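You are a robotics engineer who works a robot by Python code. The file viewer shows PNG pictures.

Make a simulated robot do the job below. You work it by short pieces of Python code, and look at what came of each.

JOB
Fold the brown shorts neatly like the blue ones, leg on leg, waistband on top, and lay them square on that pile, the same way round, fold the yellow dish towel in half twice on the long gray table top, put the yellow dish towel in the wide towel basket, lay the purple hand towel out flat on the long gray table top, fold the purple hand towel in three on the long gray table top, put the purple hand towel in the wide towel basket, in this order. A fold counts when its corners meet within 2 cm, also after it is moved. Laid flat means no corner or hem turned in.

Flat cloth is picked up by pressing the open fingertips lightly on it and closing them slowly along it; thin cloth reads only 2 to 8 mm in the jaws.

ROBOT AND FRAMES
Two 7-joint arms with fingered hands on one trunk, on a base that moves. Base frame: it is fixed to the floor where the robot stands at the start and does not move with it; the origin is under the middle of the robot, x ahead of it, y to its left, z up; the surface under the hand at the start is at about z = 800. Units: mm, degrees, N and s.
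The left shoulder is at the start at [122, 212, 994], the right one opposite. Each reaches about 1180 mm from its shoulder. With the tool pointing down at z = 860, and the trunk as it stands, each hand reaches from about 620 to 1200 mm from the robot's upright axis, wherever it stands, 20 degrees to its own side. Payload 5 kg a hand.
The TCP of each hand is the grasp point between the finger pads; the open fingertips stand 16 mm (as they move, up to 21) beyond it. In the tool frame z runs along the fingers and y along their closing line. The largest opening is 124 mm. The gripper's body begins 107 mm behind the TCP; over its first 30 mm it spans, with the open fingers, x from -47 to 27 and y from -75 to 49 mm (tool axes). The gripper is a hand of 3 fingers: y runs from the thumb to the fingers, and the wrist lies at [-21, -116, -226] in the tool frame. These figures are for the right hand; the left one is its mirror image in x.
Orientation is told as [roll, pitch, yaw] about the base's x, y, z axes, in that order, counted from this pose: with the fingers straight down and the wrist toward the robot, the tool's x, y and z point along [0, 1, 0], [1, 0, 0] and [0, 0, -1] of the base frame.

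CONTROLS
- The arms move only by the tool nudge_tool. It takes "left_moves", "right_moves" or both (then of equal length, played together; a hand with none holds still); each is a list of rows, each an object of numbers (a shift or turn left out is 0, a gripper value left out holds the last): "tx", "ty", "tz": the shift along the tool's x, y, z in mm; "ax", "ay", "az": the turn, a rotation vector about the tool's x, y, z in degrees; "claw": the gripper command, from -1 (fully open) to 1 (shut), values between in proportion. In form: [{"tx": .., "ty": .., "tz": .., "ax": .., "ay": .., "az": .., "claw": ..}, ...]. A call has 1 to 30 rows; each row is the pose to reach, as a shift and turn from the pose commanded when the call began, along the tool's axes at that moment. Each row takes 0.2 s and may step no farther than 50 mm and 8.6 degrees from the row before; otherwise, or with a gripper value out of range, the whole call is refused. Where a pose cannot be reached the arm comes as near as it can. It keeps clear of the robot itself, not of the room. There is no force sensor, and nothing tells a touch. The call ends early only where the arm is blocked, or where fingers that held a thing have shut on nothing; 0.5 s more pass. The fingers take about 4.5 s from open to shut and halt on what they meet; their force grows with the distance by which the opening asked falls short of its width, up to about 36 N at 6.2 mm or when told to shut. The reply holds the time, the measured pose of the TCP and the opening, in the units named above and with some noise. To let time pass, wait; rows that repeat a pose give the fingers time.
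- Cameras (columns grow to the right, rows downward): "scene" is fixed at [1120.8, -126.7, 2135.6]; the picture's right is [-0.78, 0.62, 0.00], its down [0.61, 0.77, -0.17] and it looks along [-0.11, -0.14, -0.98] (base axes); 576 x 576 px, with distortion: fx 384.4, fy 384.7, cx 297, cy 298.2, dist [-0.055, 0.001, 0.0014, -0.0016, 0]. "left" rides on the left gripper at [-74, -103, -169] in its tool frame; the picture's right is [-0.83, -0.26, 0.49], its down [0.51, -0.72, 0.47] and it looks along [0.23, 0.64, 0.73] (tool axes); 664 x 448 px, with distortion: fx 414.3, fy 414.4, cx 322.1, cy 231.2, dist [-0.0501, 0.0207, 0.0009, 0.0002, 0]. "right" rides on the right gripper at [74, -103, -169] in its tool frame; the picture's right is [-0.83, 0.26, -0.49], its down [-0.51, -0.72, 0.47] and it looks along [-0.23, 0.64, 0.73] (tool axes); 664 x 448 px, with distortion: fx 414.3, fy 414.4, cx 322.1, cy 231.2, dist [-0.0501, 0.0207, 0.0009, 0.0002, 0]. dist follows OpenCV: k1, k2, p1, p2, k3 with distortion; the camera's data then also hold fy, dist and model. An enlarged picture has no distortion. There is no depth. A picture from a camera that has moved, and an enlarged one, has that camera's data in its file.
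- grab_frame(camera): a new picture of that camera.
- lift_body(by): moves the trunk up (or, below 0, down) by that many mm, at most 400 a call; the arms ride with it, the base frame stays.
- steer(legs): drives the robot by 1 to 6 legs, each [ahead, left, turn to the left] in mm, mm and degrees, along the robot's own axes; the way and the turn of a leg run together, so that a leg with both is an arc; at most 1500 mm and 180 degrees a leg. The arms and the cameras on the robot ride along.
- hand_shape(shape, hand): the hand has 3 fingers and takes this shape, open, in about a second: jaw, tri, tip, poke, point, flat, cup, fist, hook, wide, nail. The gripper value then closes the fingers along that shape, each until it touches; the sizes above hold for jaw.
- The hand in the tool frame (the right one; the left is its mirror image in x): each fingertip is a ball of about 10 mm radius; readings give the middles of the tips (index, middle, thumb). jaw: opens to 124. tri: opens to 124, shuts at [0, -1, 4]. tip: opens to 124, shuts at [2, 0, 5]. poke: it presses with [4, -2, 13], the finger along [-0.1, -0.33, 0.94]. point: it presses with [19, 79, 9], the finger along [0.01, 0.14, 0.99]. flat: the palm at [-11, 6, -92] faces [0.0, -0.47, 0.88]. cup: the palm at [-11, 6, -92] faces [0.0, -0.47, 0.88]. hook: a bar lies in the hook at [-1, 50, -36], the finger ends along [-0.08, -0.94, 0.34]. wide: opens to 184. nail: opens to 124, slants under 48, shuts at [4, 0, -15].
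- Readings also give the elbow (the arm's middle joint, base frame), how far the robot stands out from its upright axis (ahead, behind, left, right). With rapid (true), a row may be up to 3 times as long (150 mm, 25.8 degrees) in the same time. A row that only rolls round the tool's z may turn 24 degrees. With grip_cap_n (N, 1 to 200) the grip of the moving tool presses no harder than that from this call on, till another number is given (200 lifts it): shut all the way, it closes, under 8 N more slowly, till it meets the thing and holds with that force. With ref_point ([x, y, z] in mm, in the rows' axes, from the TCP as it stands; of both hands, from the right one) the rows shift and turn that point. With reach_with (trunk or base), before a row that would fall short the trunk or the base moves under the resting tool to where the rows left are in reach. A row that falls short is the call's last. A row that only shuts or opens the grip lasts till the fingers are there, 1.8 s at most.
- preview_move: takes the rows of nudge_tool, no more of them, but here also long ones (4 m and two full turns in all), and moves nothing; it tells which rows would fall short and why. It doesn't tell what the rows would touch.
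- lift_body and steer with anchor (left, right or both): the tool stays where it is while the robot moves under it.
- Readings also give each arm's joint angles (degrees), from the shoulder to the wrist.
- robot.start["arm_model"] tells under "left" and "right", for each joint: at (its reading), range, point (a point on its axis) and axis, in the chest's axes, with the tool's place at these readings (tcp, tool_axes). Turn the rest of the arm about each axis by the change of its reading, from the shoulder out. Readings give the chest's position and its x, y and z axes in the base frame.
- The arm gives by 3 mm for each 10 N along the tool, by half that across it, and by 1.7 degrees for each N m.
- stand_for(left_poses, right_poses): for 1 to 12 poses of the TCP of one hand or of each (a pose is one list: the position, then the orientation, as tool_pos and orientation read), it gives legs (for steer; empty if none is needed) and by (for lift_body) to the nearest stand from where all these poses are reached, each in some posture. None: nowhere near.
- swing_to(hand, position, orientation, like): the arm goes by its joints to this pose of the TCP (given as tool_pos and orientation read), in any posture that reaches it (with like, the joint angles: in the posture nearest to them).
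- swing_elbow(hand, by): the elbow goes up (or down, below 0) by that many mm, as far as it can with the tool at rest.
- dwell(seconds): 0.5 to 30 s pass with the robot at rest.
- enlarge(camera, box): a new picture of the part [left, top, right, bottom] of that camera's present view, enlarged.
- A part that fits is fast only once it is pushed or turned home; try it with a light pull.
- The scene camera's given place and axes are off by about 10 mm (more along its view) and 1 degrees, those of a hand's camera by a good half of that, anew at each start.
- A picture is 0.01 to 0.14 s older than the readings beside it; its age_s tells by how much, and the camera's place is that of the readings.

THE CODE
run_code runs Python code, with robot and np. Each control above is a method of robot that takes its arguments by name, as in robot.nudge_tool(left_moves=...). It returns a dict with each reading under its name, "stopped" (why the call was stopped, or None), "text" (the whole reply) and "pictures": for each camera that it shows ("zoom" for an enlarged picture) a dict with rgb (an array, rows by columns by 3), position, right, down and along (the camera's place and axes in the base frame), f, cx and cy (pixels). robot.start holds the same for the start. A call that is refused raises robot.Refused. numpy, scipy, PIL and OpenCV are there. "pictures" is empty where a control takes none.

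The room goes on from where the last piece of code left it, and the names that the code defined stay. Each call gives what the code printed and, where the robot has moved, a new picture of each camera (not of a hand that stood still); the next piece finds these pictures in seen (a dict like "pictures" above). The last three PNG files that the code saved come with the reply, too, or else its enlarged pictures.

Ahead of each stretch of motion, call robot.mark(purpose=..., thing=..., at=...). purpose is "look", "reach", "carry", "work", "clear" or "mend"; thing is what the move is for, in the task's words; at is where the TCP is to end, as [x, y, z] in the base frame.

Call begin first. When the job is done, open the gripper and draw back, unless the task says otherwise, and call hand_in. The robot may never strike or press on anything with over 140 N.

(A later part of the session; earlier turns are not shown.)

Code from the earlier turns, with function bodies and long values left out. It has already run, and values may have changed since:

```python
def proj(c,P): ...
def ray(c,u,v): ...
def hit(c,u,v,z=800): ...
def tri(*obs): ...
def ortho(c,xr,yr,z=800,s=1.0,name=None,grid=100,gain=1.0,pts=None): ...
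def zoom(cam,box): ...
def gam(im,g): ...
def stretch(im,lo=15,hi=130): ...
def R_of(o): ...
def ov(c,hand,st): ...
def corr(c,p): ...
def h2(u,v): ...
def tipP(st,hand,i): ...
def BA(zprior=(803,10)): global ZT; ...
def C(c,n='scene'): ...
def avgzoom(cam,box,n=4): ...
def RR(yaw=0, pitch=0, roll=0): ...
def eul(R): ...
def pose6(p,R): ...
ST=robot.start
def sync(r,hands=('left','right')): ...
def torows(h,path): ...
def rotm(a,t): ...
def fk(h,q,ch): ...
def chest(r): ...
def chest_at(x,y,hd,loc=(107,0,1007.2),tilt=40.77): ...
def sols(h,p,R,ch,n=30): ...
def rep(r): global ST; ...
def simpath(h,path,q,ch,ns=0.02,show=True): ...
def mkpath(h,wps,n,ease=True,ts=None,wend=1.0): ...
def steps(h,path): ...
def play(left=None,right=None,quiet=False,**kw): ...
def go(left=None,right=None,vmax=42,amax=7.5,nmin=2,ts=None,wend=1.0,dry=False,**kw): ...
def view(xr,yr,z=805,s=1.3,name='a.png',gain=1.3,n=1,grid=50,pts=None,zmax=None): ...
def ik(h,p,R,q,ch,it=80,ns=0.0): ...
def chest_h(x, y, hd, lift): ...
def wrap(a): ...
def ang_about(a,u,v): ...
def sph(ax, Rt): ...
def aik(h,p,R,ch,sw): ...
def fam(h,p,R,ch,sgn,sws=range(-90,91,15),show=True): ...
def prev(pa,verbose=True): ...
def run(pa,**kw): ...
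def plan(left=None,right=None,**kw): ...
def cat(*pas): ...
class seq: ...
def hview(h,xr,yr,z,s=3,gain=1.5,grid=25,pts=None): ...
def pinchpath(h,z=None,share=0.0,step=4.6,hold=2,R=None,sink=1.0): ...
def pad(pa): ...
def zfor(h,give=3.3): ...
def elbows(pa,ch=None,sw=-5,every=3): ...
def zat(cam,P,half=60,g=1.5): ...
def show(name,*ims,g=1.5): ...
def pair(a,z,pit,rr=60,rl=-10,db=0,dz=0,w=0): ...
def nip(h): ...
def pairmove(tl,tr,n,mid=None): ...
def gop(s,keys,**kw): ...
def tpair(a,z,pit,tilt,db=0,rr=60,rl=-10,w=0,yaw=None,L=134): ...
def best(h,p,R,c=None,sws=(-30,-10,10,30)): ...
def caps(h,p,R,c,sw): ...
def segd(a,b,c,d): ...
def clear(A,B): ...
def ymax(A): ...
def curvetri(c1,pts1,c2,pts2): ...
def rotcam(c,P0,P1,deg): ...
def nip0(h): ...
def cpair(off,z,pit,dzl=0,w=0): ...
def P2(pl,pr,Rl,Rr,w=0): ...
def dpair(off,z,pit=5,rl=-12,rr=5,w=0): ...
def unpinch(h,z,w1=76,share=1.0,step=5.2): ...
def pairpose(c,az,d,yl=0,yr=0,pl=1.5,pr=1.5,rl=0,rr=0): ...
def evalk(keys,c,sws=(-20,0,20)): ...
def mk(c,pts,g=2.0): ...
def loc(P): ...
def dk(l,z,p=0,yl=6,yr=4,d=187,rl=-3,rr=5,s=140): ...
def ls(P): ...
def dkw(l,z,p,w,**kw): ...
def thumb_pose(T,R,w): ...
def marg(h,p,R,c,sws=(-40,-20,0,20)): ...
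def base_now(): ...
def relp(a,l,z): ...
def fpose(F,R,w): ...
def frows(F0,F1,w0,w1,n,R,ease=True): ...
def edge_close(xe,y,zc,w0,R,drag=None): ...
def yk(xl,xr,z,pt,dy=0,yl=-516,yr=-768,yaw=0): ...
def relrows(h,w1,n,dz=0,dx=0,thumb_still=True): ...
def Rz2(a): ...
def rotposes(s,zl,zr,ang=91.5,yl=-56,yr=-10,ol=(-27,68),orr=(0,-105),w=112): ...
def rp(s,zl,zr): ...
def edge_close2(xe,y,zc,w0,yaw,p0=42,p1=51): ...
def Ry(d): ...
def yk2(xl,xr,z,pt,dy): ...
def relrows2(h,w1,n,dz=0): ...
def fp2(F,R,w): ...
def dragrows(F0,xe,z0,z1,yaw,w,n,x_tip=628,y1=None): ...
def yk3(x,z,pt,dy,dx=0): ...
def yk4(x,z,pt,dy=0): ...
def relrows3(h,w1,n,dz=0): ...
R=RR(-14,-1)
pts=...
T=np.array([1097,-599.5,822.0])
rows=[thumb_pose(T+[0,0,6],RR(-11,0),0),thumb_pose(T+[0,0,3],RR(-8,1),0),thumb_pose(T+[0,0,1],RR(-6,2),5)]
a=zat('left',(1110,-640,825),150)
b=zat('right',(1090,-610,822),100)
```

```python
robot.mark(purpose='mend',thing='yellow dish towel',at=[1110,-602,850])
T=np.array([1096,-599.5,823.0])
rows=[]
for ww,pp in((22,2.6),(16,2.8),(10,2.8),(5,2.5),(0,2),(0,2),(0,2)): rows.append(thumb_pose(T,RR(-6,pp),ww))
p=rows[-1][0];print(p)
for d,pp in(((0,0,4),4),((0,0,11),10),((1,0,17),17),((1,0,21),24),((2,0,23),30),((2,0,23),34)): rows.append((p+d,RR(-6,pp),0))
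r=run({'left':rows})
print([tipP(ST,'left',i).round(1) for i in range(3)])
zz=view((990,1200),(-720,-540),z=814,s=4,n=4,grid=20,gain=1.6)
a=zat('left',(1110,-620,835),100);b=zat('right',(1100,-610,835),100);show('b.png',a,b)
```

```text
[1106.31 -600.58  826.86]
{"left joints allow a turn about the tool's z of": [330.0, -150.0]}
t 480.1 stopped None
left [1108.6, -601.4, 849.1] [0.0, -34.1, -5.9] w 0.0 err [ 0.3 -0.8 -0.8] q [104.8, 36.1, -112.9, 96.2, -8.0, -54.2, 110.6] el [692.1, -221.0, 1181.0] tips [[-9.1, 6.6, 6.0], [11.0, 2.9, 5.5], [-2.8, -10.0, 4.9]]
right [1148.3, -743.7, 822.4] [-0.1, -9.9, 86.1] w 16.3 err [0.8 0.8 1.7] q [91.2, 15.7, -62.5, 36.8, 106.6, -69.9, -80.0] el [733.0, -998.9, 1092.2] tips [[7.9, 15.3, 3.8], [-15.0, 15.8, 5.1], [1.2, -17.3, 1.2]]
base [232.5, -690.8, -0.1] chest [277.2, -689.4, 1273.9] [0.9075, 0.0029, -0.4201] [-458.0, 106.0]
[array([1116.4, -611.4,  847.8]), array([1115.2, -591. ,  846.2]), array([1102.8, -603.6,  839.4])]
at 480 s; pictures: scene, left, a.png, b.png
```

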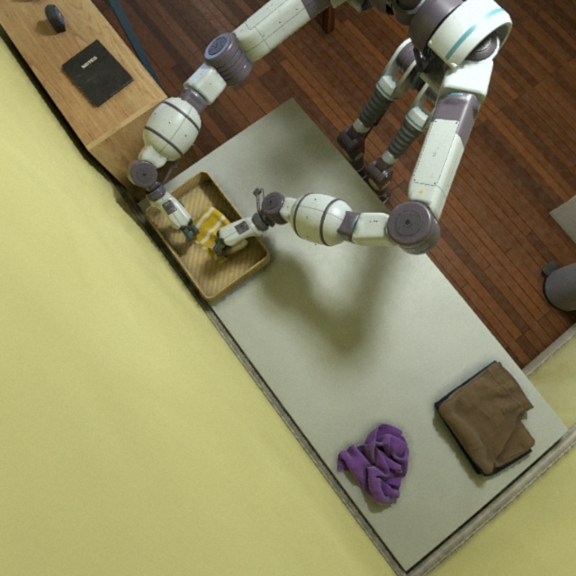

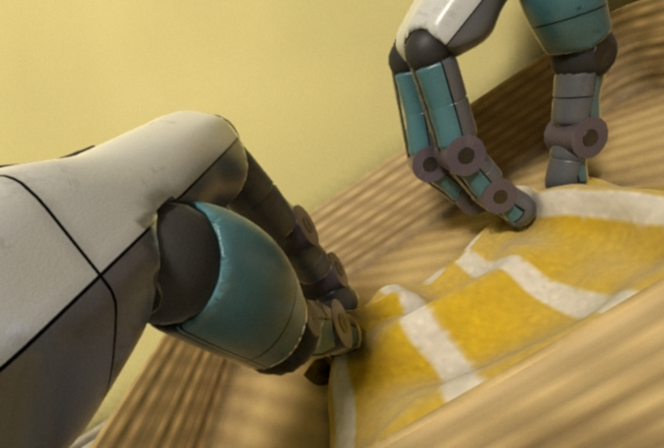

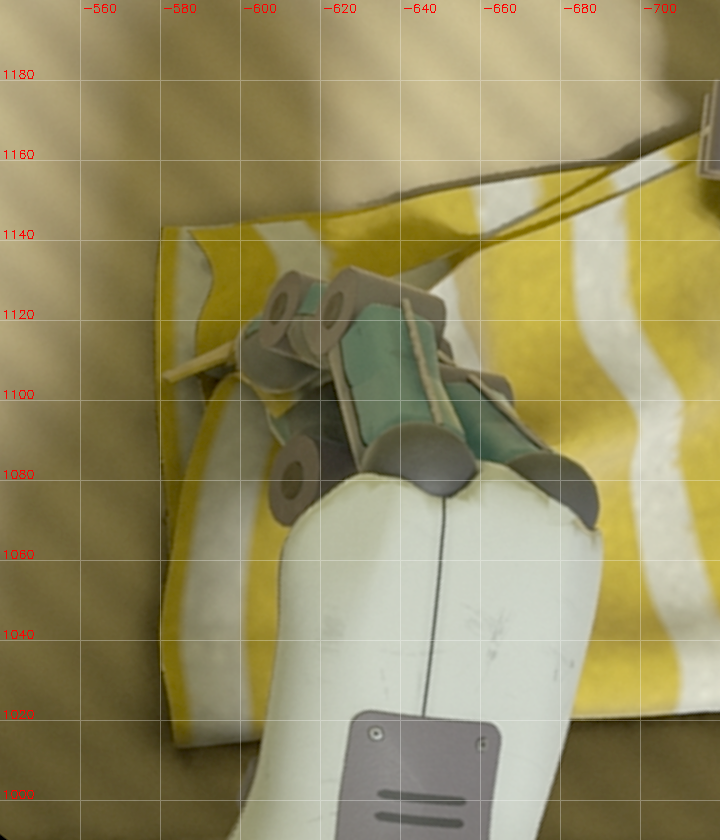

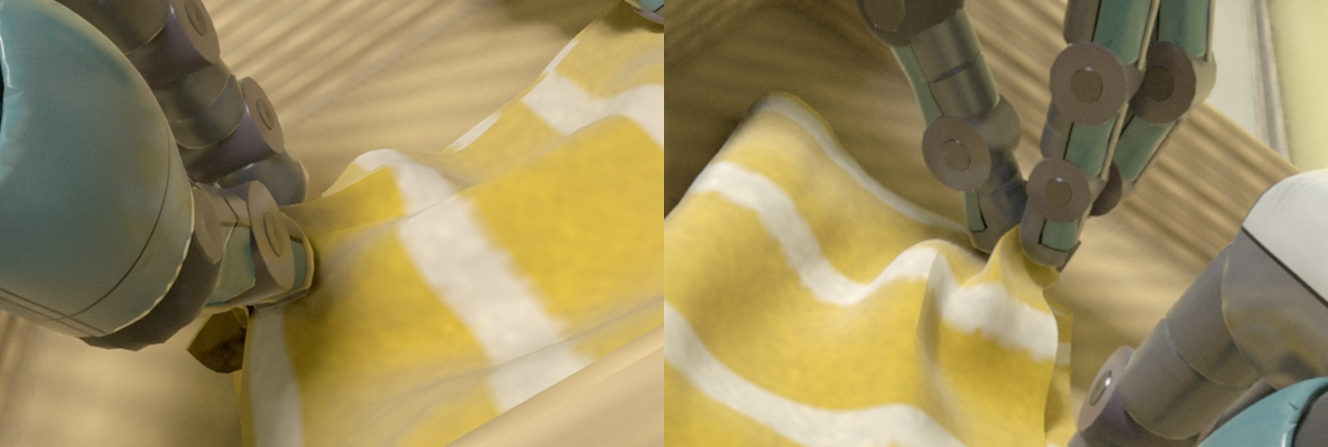

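```python
def trio(x,y,z0,c,u,v):
    uv=proj(zz,np.array([x,y,z0],float));return tri((zz,uv[0],uv[1]),(c,u,v))
for uv in((188,348),(232,372),(243,370),(203,315)): print(uv,trio(1105,-581,814,a,*uv))
zz=view((1070,1160),(-640,-565),z=814,s=8,n=6,grid=20,gain=2.0)
a=zat('left',(1108,-590,825),45);b=zat('right',(1110,-610,830),45);show('b.png',a,b,g=1.9)
```

```text
(188, 348) (array([1105.02, -575.26,  829.53]), [0.4, 0.4])
(232, 372) (array([1105.03, -579.7 ,  817.66]), [0.0, 0.0])
(243, 370) (array([1105.43, -581.14,  815.81]), [0.8, 0.8])
(203, 315) (array([1106.99, -578.41,  831.57]), [3.7, 3.7])
at 480 s; pictures: a.png, b.png
```

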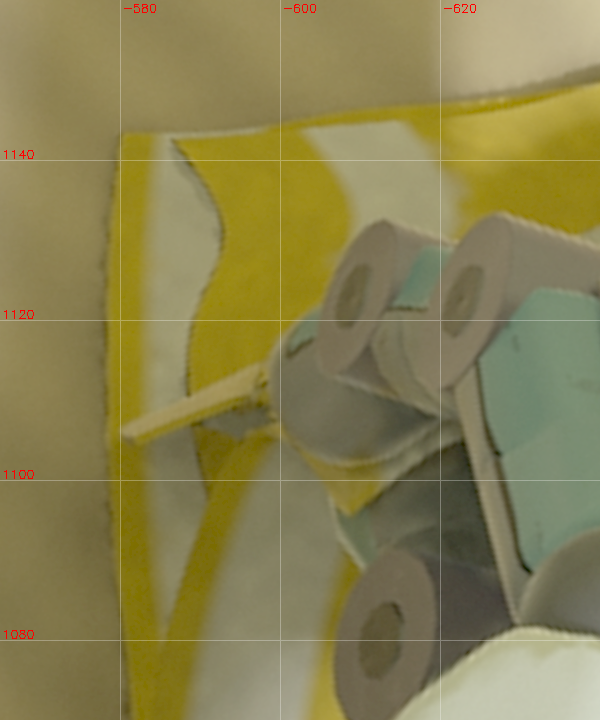

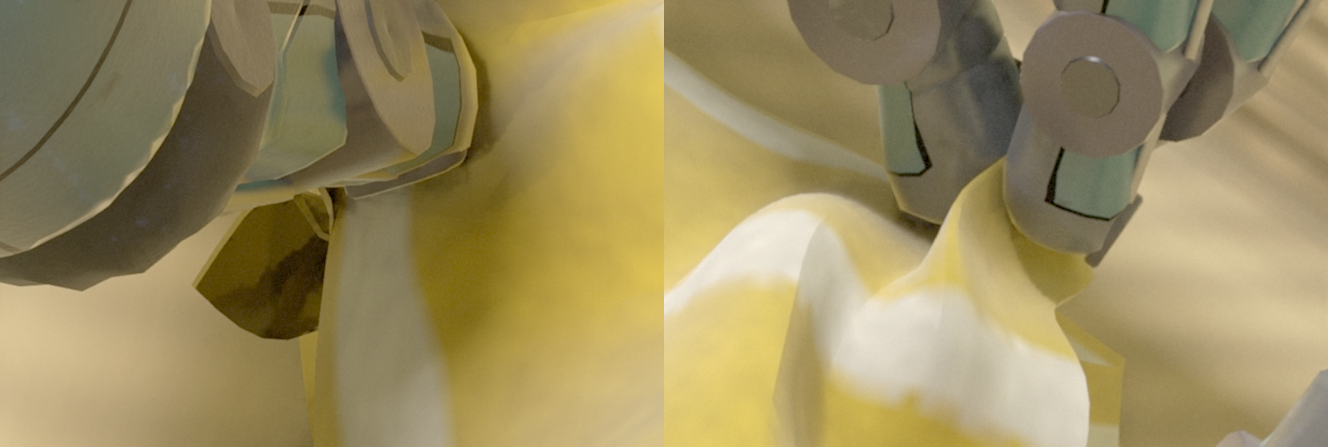

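```python
robot.mark(purpose='mend',thing='yellow dish towel',at=[1092,-602,833])
pts=[((1106,-601,846),33),((1101,-601,842),30),((1096,-601.5,838),25),((1093,-602,835),19),((1092,-602,833),13)]
r=run({'left':[(np.array(p,float),RR(-7,pp),0) for p,pp in pts]})
print([tipP(ST,'left',i).round(1) for i in range(3)])
zz=view((990,1170),(-680,-560),z=814,s=5,n=6,grid=20,gain=1.9)
a=zat('left',(1095,-610,822),100);b=zat('right',(1095,-610,825),80);show('b.png',a,b,g=1.7)
```

```text
{"left joints allow a turn about the tool's z of": [360.0, -140.0]}
t 481.5 stopped None
left [1092.3, -602.5, 831.9] [0.0, -12.8, -7.0] w 0.0 err [ 0.3 -0.5 -1.1] q [114.2, 32.7, -119.0, 92.8, 26.9, -44.6, 93.2] el [714.1, -244.0, 1243.3] tips [[-9.1, 6.6, 6.0], [11.0, 4.5, 5.8], [-2.8, -10.0, 4.9]]
right [1148.2, -743.8, 822.4] [-0.1, -9.9, 86.1] w 16.3 err [0.7 0.7 1.7] q [91.2, 15.7, -62.5, 36.8, 106.6, -69.9, -80.0] el [733.0, -998.9, 1092.2] tips [[7.9, 15.3, 3.8], [-15.0, 15.8, 5.1], [1.2, -17.3, 1.2]]
base [232.5, -690.8, -0.1] chest [277.1, -689.7, 1273.9] [0.9074, 0.003, -0.4202] [-458.0, 106.0]
[array([1098.9, -612.5,  827.5]), array([1099.3, -592.3,  827.2]), array([1083.4, -604.2,  824.9])]
at 482 s; pictures: scene, left, a.png, b.png
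```

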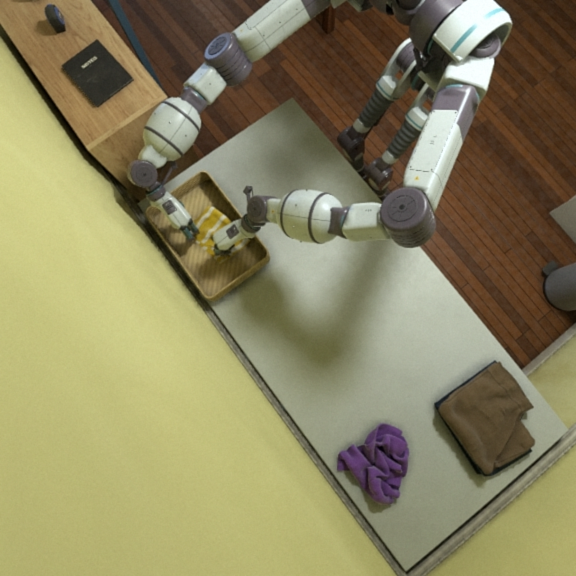

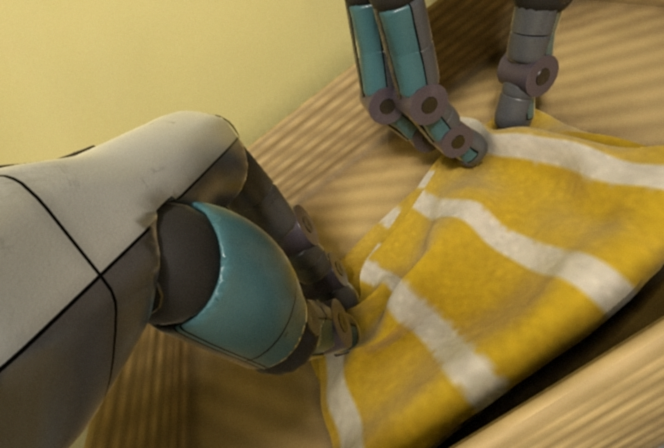

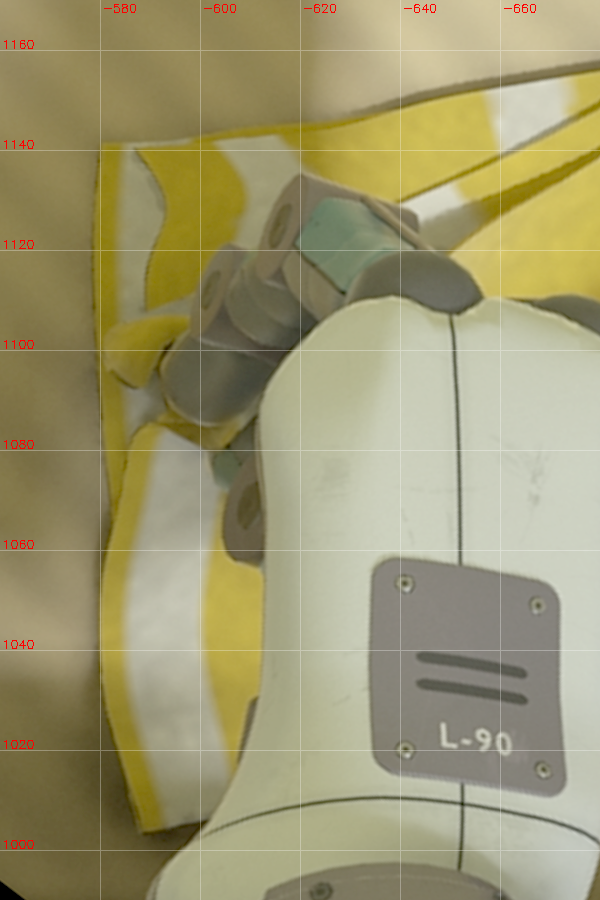

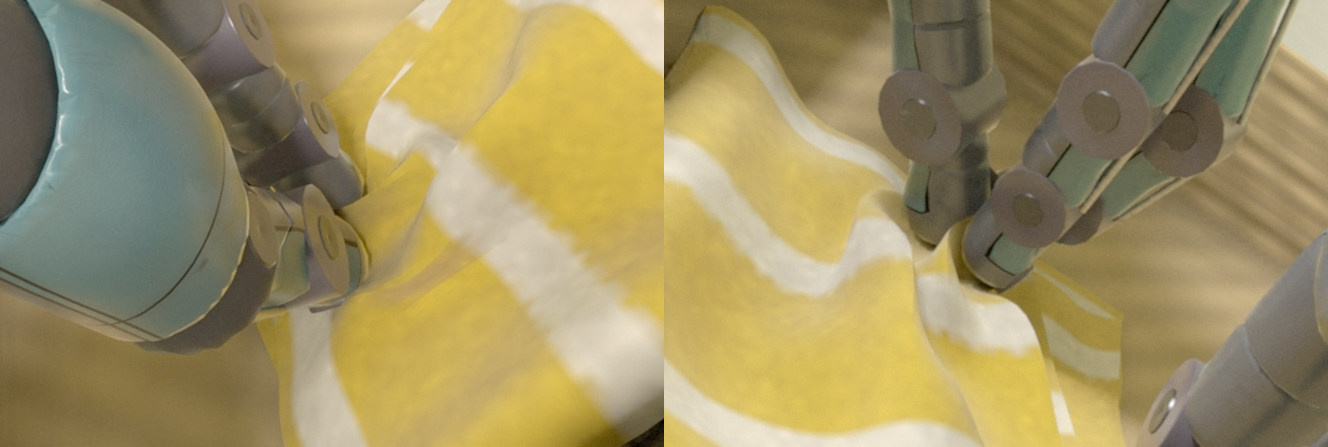

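```python
robot.mark(purpose='mend',thing='yellow dish towel',at=[1116,-601,833])
pts=[((1096,-602,833.3),10),((1102,-601.5,833.3),8),((1108,-601,833),6),((1113,-600.5,833),5),((1116,-600.3,832.6),4)]
r=run({'left':[(np.array(p,float),RR(-7,pp),0) for p,pp in pts]})
print([tipP(ST,'left',i).round(1) for i in range(3)])
zz=view((990,1170),(-680,-560),z=814,s=5,n=6,grid=20,gain=1.9)
a=zat('left',(1115,-610,822),100);b=zat('right',(1115,-610,825),80);show('b.png',a,b,g=1.7)
```

```text
{"left joints allow a turn about the tool's z of": [20.0, -140.0]}
t 482.9 stopped None
left [1116.2, -600.9, 832.0] [0.2, -4.0, -7.1] w 0.0 err [ 0.2 -0.6 -0.6] q [118.6, 27.7, -123.3, 84.2, 48.5, -39.1, 79.8] el [732.8, -280.2, 1272.1] tips [[-9.1, 6.6, 6.0], [11.0, 4.5, 5.8], [-2.8, -10.0, 4.9]]
right [1148.5, -744.1, 822.3] [-0.1, -9.9, 86.0] w 16.3 err [1.  0.4 1.6] q [91.3, 15.9, -62.5, 37.2, 106.6, -69.9, -79.7] el [733.0, -999.9, 1091.2] tips [[7.9, 15.3, 3.8], [-15.0, 15.8, 5.1], [1.2, -17.3, 1.2]]
base [232.5, -690.8, -0.1] chest [277.3, -689.6, 1272.5] [0.9065, 0.003, -0.4222] [-458.0, 106.0]
[array([1122. , -610.8,  826.4]), array([1122.4, -590.6,  826.6]), array([1106.3, -602.5,  826.4])]
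at 483 s; pictures: scene, left, a.png, b.png
```

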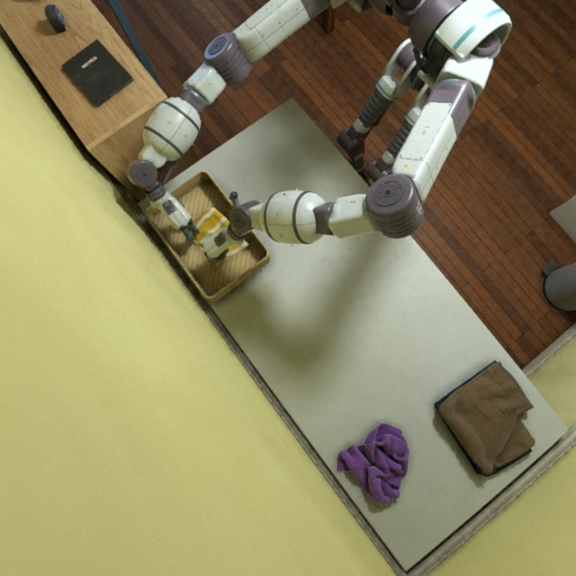

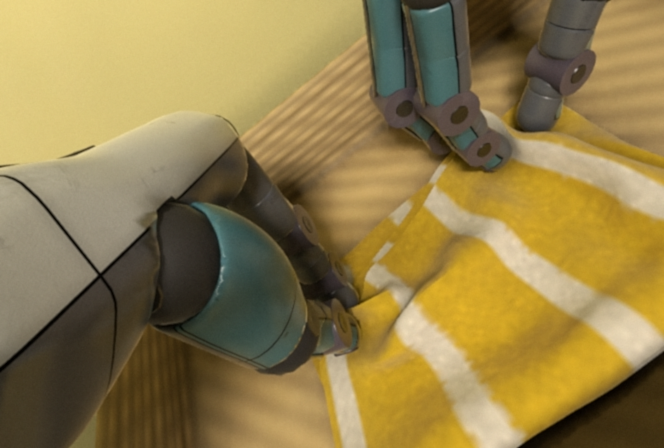

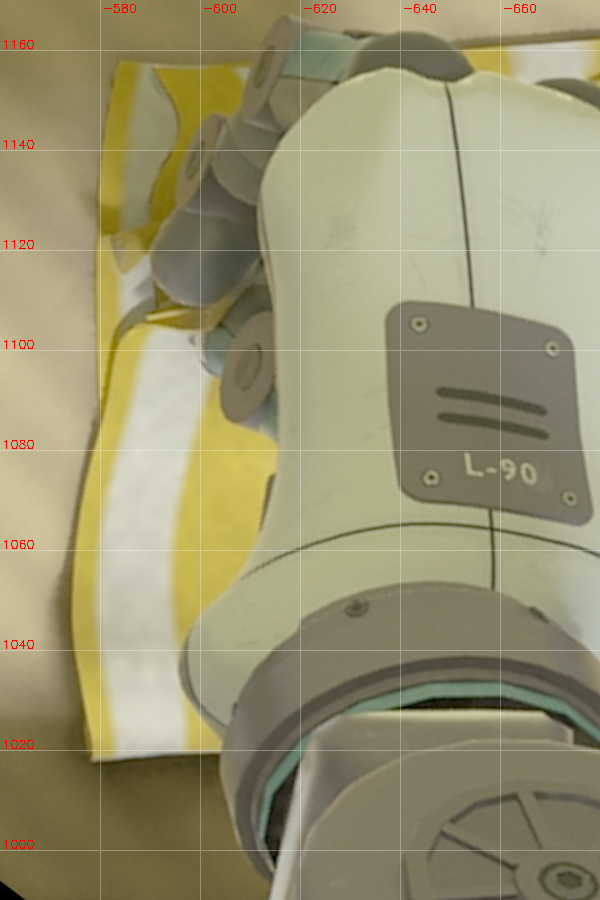

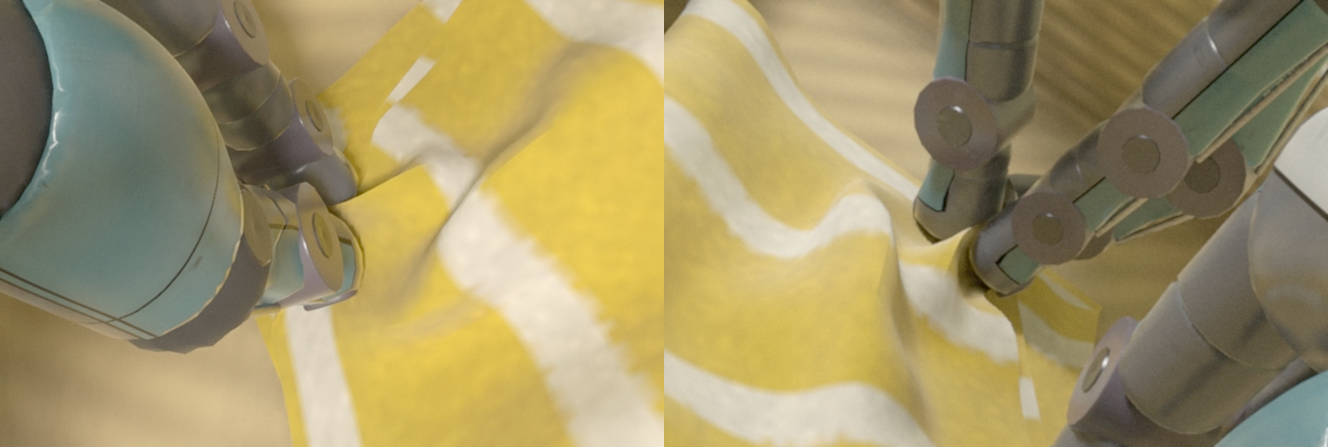

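```python
robot.mark(purpose='mend',thing='yellow dish towel',at=[1130,-603,826])
T=np.array([1108.5,-600,821.5])
rows=[thumb_pose(T+[-2,0,3],RR(-7,3),0),thumb_pose(T+[-2,0,0.5],RR(-7,1.5),0)]
for ww,pp in((5,1.5),(10,1.5),(15,1.4),(20,1.3),(25,1.2),(25,1.2)): rows.append(thumb_pose(T,RR(-6,pp),ww))
r=run({'left':rows})
print([tipP(ST,'left',i).round(1) for i in range(3)])
zz=view((990,1190),(-680,-560),z=814,s=5,n=6,grid=20,gain=1.9)
a=zat('left',(1125,-610,822),100);b=zat('right',(1125,-610,825),80);show('b.png',a,b,g=1.7)
```

```text
{"left joints allow a turn about the tool's z of": [20.0, -120.0]}
t 485.0 stopped None
left [1132.5, -602.8, 826.6] [-0.2, -1.4, -6.0] w 33.4 err [ 1.2 -0.4  1.1] q [118.5, 25.0, -124.4, 78.8, 56.5, -37.5, 74.6] el [741.0, -300.9, 1273.1] tips [[-8.6, 22.1, 5.0], [15.4, 27.7, 4.5], [0.4, -27.0, 2.7]]
right [1148.3, -743.9, 822.4] [-0.1, -9.9, 86.1] w 16.3 err [0.8 0.6 1.7] q [91.3, 15.8, -62.5, 36.9, 106.6, -69.9, -79.9] el [732.9, -998.9, 1091.8] tips [[7.9, 15.3, 3.8], [-15.0, 15.8, 5.1], [0.1, -16.4, 2.1]]
base [232.6, -690.8, -0.1] chest [276.8, -689.3, 1273.3] [0.9071, 0.0029, -0.4208] [-458.0, 106.0]
[array([1153.7, -613.7,  822.2]), array([1161.8, -590.4,  822.7]), array([1105.8, -599.6,  823.2])]
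at 486 s; pictures: scene, left, a.png, b.png
```

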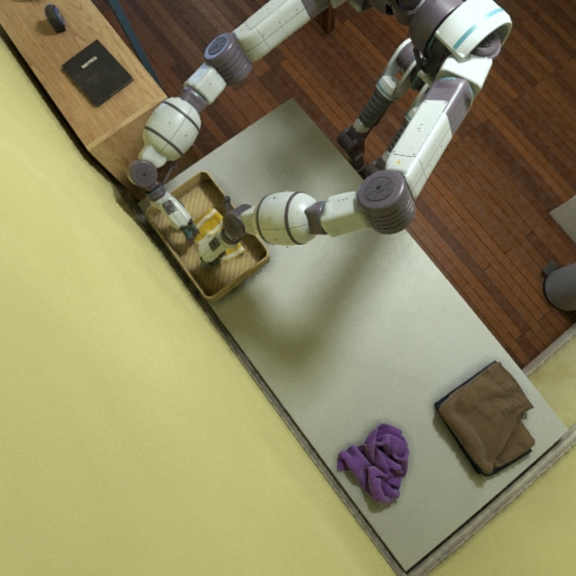

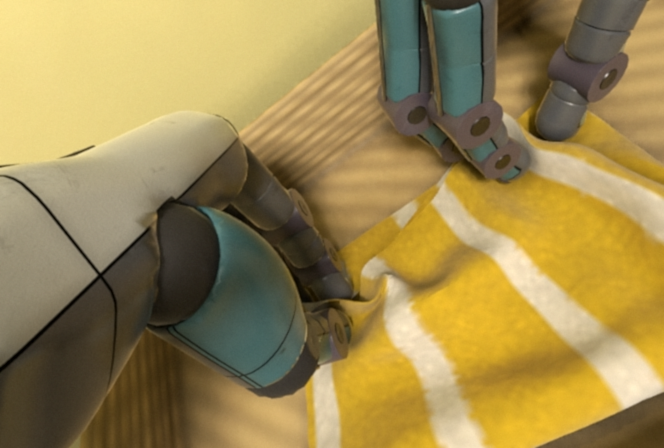

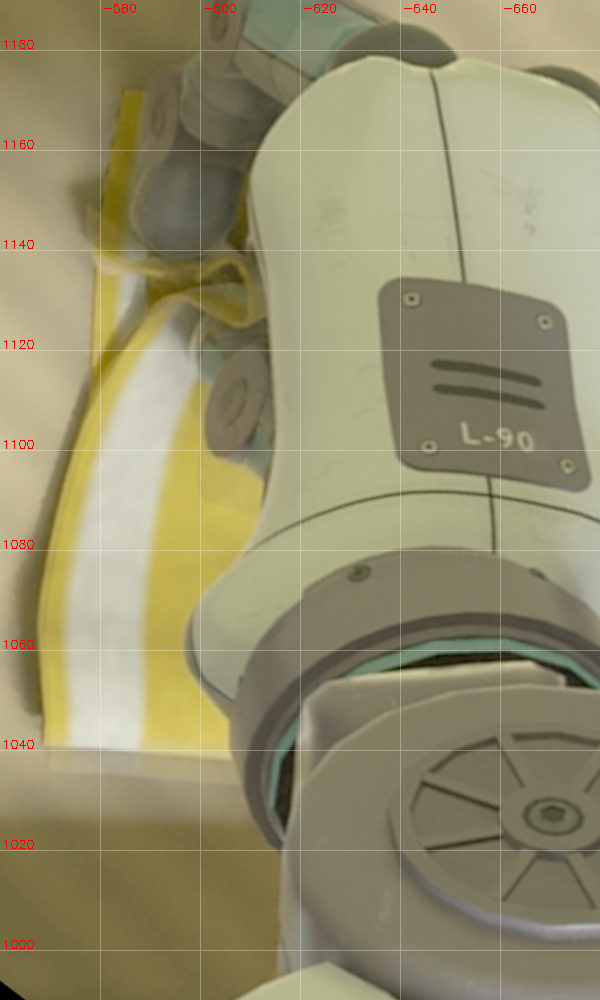

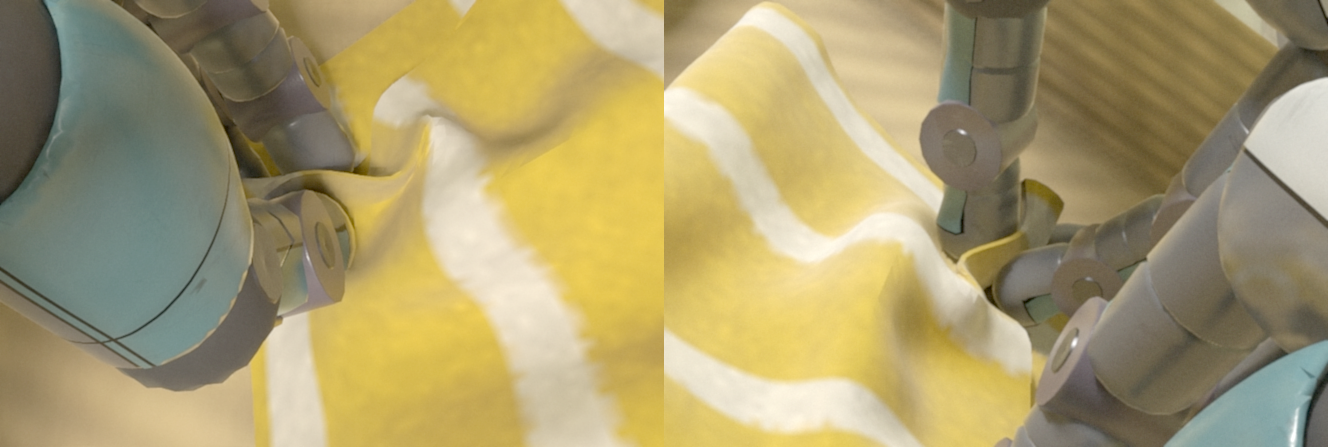

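```python
r=robot.grab_frame(camera='left');print(list(r.keys()))
try:
    rep(r);print([tipP(ST,'left',i).round(1) for i in range(3)])
except Exception as e: print(e,r['text'][:1500])
zz=view((1000,1220),(-820,-540),z=814,s=3.6,n=4,grid=20,gain=1.7)
cl=C(robot.grab_frame(camera='left')['pictures']['left'],'left');cr=C(robot.grab_frame(camera='right')['pictures']['right'],'right')
show('b.png',cl,cr)
```

```text
['stopped', 'text', 'taken', 'pictures']
'clock' taken
at 486 s; pictures: a.png, b.png
```

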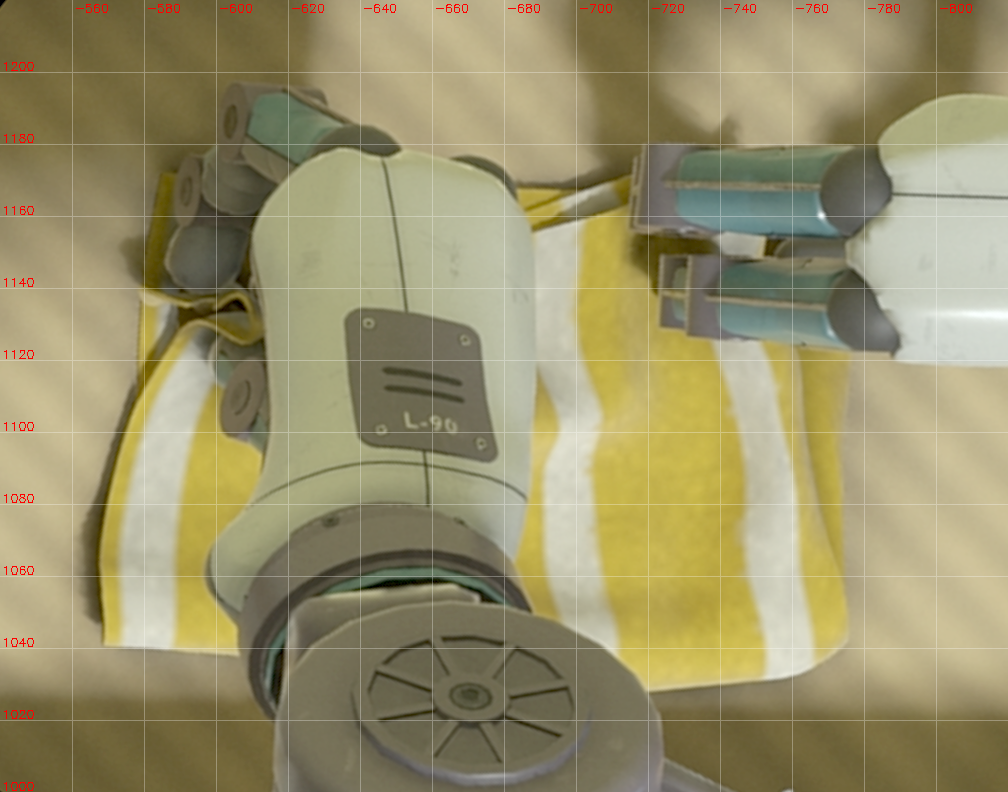

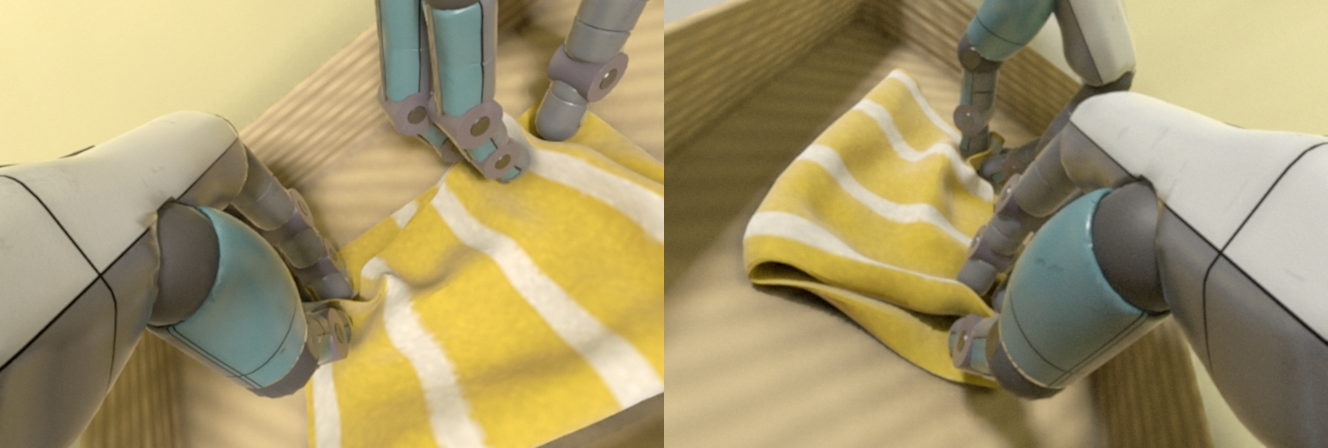

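```python
robot.mark(purpose='mend',thing='yellow dish towel',at=[1155,-603,842])
T=np.array([1122.0,-600,821.0])
rows=[]
for ww,pp in((27,1.5),(30,1.5),(34,1.4),(38,1.3),(42,1.3)): rows.append(thumb_pose(T+[-(6 if ww==27 else 2 if ww==30 else 0),0,0],RR(-6,pp),ww))
rows+= [thumb_pose(T+[0,0,4],RR(-6,2),45),thumb_pose(T+[0,0,11],RR(-6,2),47),thumb_pose(T+[0,0,18],RR(-6,2),48)]
r=run({'left':rows})
print([tipP(ST,'left',i).round(1) for i in range(3)])
zz=view((1000,1220),(-700,-540),z=814,s=4.5,n=4,grid=20,gain=1.8)
a=zat('left',(1135,-615,818),130);b=zat('right',(1135,-610,820),90);show('b.png',a,b,g=1.7)
```

```text
{"left joints allow a turn about the tool's z of": [20.0, -110.0]}
t 488.1 stopped None
left [1156.4, -603.9, 842.6] [-0.1, -1.9, -6.0] w 48.2 err [ 0.2 -0.3 -1.1] q [118.7, 23.5, -123.9, 74.9, 60.3, -36.6, 70.6] el [745.2, -312.8, 1276.8] tips [[-9.0, 32.8, 5.0], [16.4, 33.7, 4.9], [-0.1, -35.7, 2.8]]
right [1148.5, -744.0, 822.3] [-0.1, -9.9, 86.0] w 16.3 err [1.  0.5 1.6] q [91.1, 15.6, -62.5, 36.6, 106.6, -69.9, -80.1] el [733.0, -998.1, 1092.9] tips [[7.9, 15.3, 3.8], [-15.0, 15.8, 5.1], [1.0, -16.8, 1.5]]
base [232.6, -690.8, -0.1] chest [276.9, -689.5, 1274.7] [0.9079, 0.0029, -0.4191] [-458.0, 106.0]
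[array([1188.2, -616.3,  838.7]), array([1191.8, -591.1,  838.8]), array([1121. , -600.3,  838.6])]
at 488 s; pictures: scene, left, a.png, b.png
```

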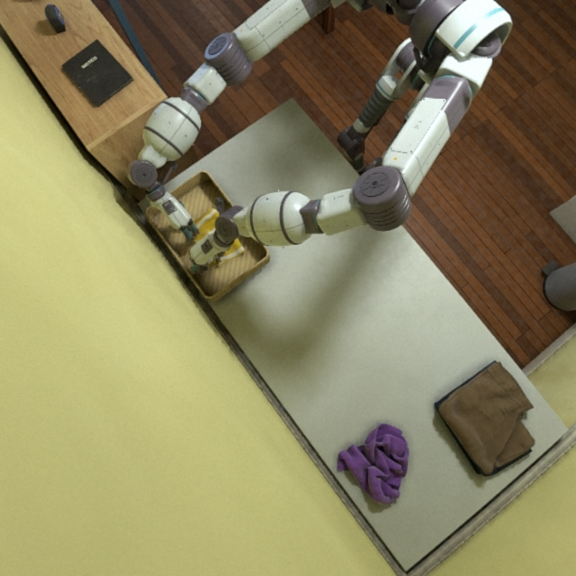

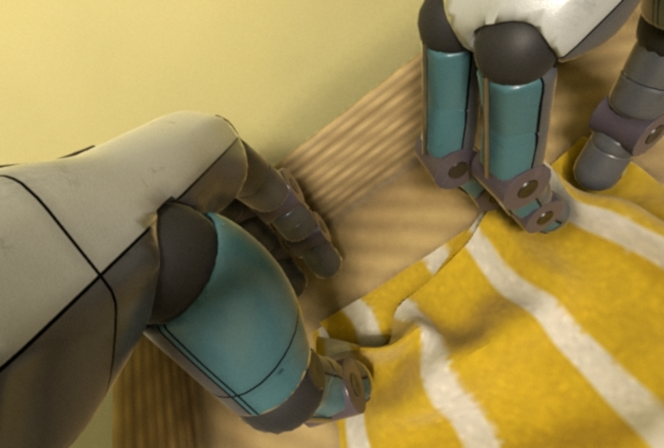

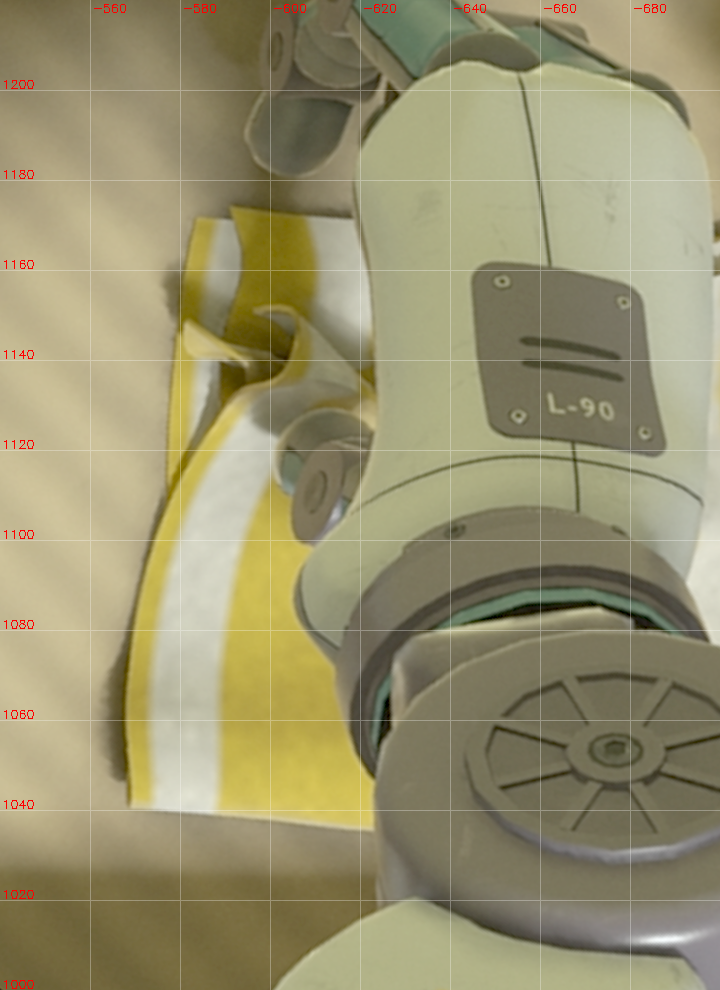

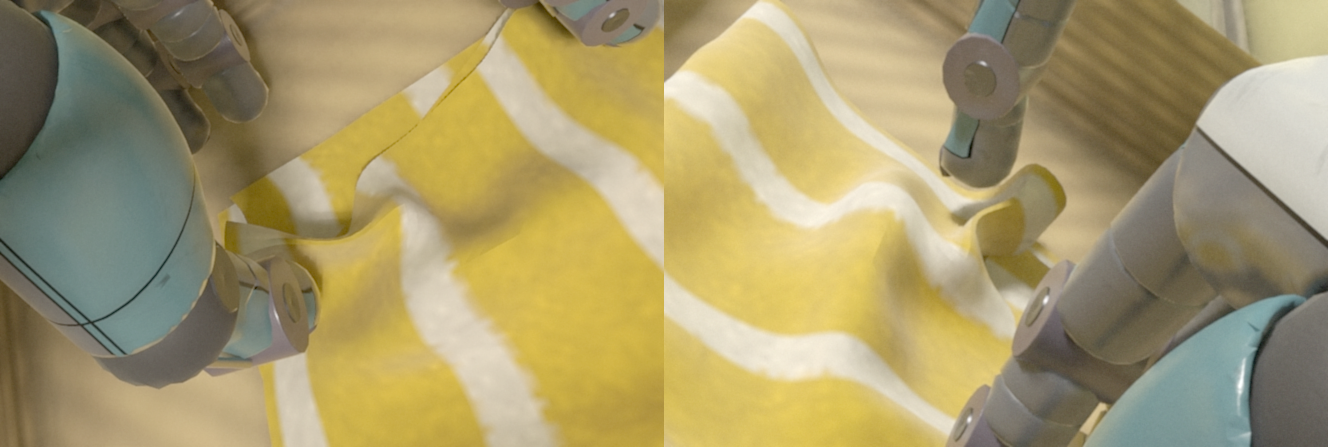

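```python
hview('left',(1080,1200),(-800,-570),z=814,s=4.5,grid=20)
a=zat('left',(1150,-610,822),60);b=zat('right',(1148,-600,822),45);show('b.png',a,b,g=1.7)
zz=view((1110,1190),(-640,-560),z=814,s=9,n=6,grid=20,gain=1.9,name='c.png')
```

```text
at 488 s; pictures: b.png, c.png
```

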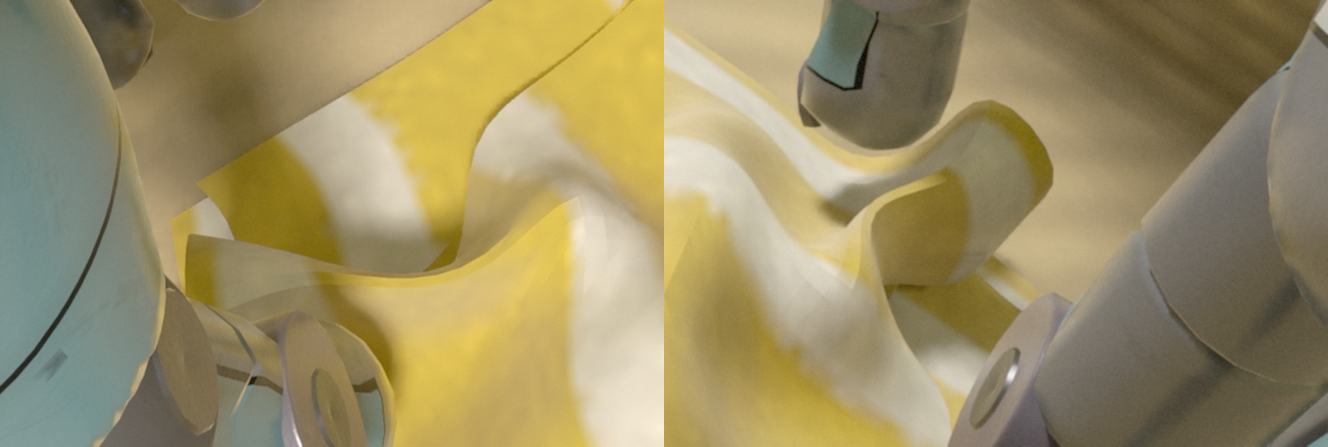

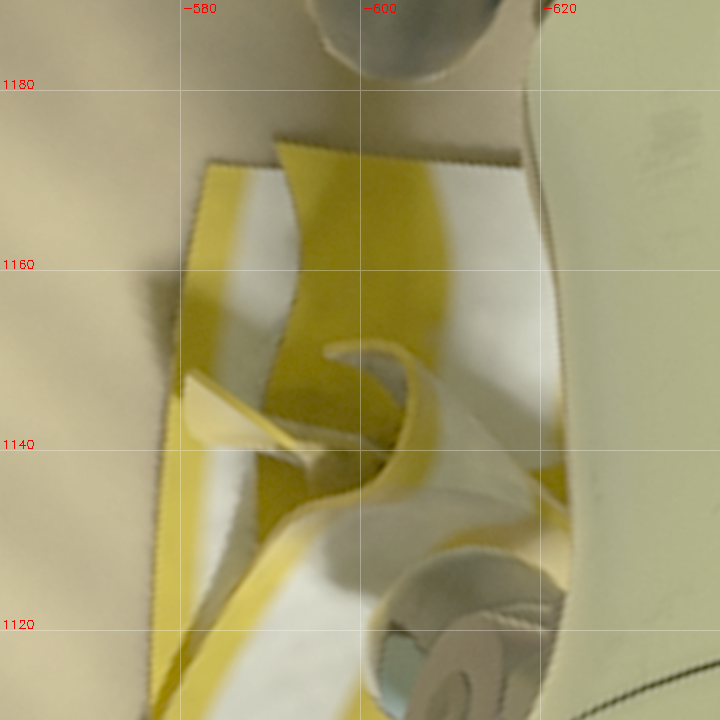

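```python
for l,rr in (((578,200),(855,287)),((578,200),(720,192)),((458,258),(887,287)),((188,235),(1052,185)),((188,235),(985,102)),((520,97),(948,430)),((472,172),(895,335)),((425,272),(965,280)),((198,183),(995,257))):
    P,e=tri((a,*l),(b,rr[0]-664,rr[1]));print(l,rr,P.round(1),e)
print(trio(1151,-596,814,a,188,235),trio(1151,-596,814,b,1052-664,185))
print(tri((b,995-664,257),(zz,*proj(zz,np.array([1174,-590.5,814.])))),hit(a,198,183,813))
```

```text
(578, 200) (855, 287) [1127.4 -643.1  827.8] [2.0, 2.0]
(578, 200) (720, 192) [1112.7 -646.2  836.9] [11.5, 11.5]
(458, 258) (887, 287) [1135.5 -623.3  817.6] [1.5, 1.5]
(188, 235) (1052, 185) [1154.6 -592.3  830.4] [2.0, 2.0]
(188, 235) (985, 102) [1140.6 -598.8  842.7] [7.3, 7.3]
(520, 97) (948, 430) [1151.5 -642.5  814.9] [2.3, 2.3]
(472, 172) (895, 335) [1141.3 -631.7  818.4] [4.6, 4.6]
(425, 272) (965, 280) [1141.  -618.1  820. ] [3.7, 3.7]
(198, 183) (995, 257) [1159.4 -595.4  820.3] [9.0, 9.0]
(array([1152.78, -591.25,  832.92]), [2.9, 2.9]) (array([1151.95, -591.11,  828.63]), [1.3, 1.3])
(array([1164.46, -589.08,  810.74]), [9.9, 9.9]) [1175.04 -590.    813.  ]
at 488 s; pictures: none, as the robot has not moved
```

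```python
robot.mark(purpose='mend',thing='yellow dish towel',at=[1165,-640,832])
R=RR(-6,14);w=48
keys=[((1116,-608,846),RR(-6,6)),((1112,-626,850),RR(-6,11)),((1112,-643,846),R),((1116,-649,838),R),((1123,-648,831),R),((1131,-646,826.5),R),((1139,-643,825.3),R),((1144,-639,825.2),R)]
r=run({'left':[thumb_pose(T,R_,w) for T,R_ in keys]})
print([tipP(ST,'left',i).round(1) for i in range(3)])
zz=view((1000,1220),(-700,-540),z=814,s=4.5,n=4,grid=20,gain=1.8)
a=zat('left',(1145,-620,818),130);b=zat('right',(1140,-610,820),70);show('b.png',a,b,g=1.7)
```

```text
{"left joints allow a turn about the tool's z of": [40.0, -120.0]}
t 490.1 stopped None
left [1176.3, -642.9, 836.2] [0.1, -13.9, -5.9] w 49.0 err [-0.1 -0.5 -0.7] q [114.0, 22.6, -119.8, 76.5, 33.8, -39.1, 90.1] el [748.0, -321.9, 1239.9] tips [[-9.0, 32.8, 5.0], [16.4, 33.7, 4.9], [0.2, -35.0, 2.3]]
right [1148.5, -744.0, 822.3] [-0.1, -9.9, 86.1] w 16.3 err [1.  0.5 1.6] q [91.2, 15.8, -62.5, 36.9, 106.6, -69.9, -79.9] el [732.9, -999.0, 1092.0] tips [[7.9, 15.3, 3.8], [-15.0, 15.8, 5.1], [-0.1, -16.9, 2.3]]
base [232.5, -690.8, -0.1] chest [277.2, -689.3, 1273.4] [0.9072, 0.0028, -0.4208] [-458.0, 106.0]
[array([1208.2, -655.2,  839.2]), array([1211.7, -630.1,  839.6]), array([1143.1, -639.3,  825.6])]
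at 490 s; pictures: scene, left, a.png, b.png
```

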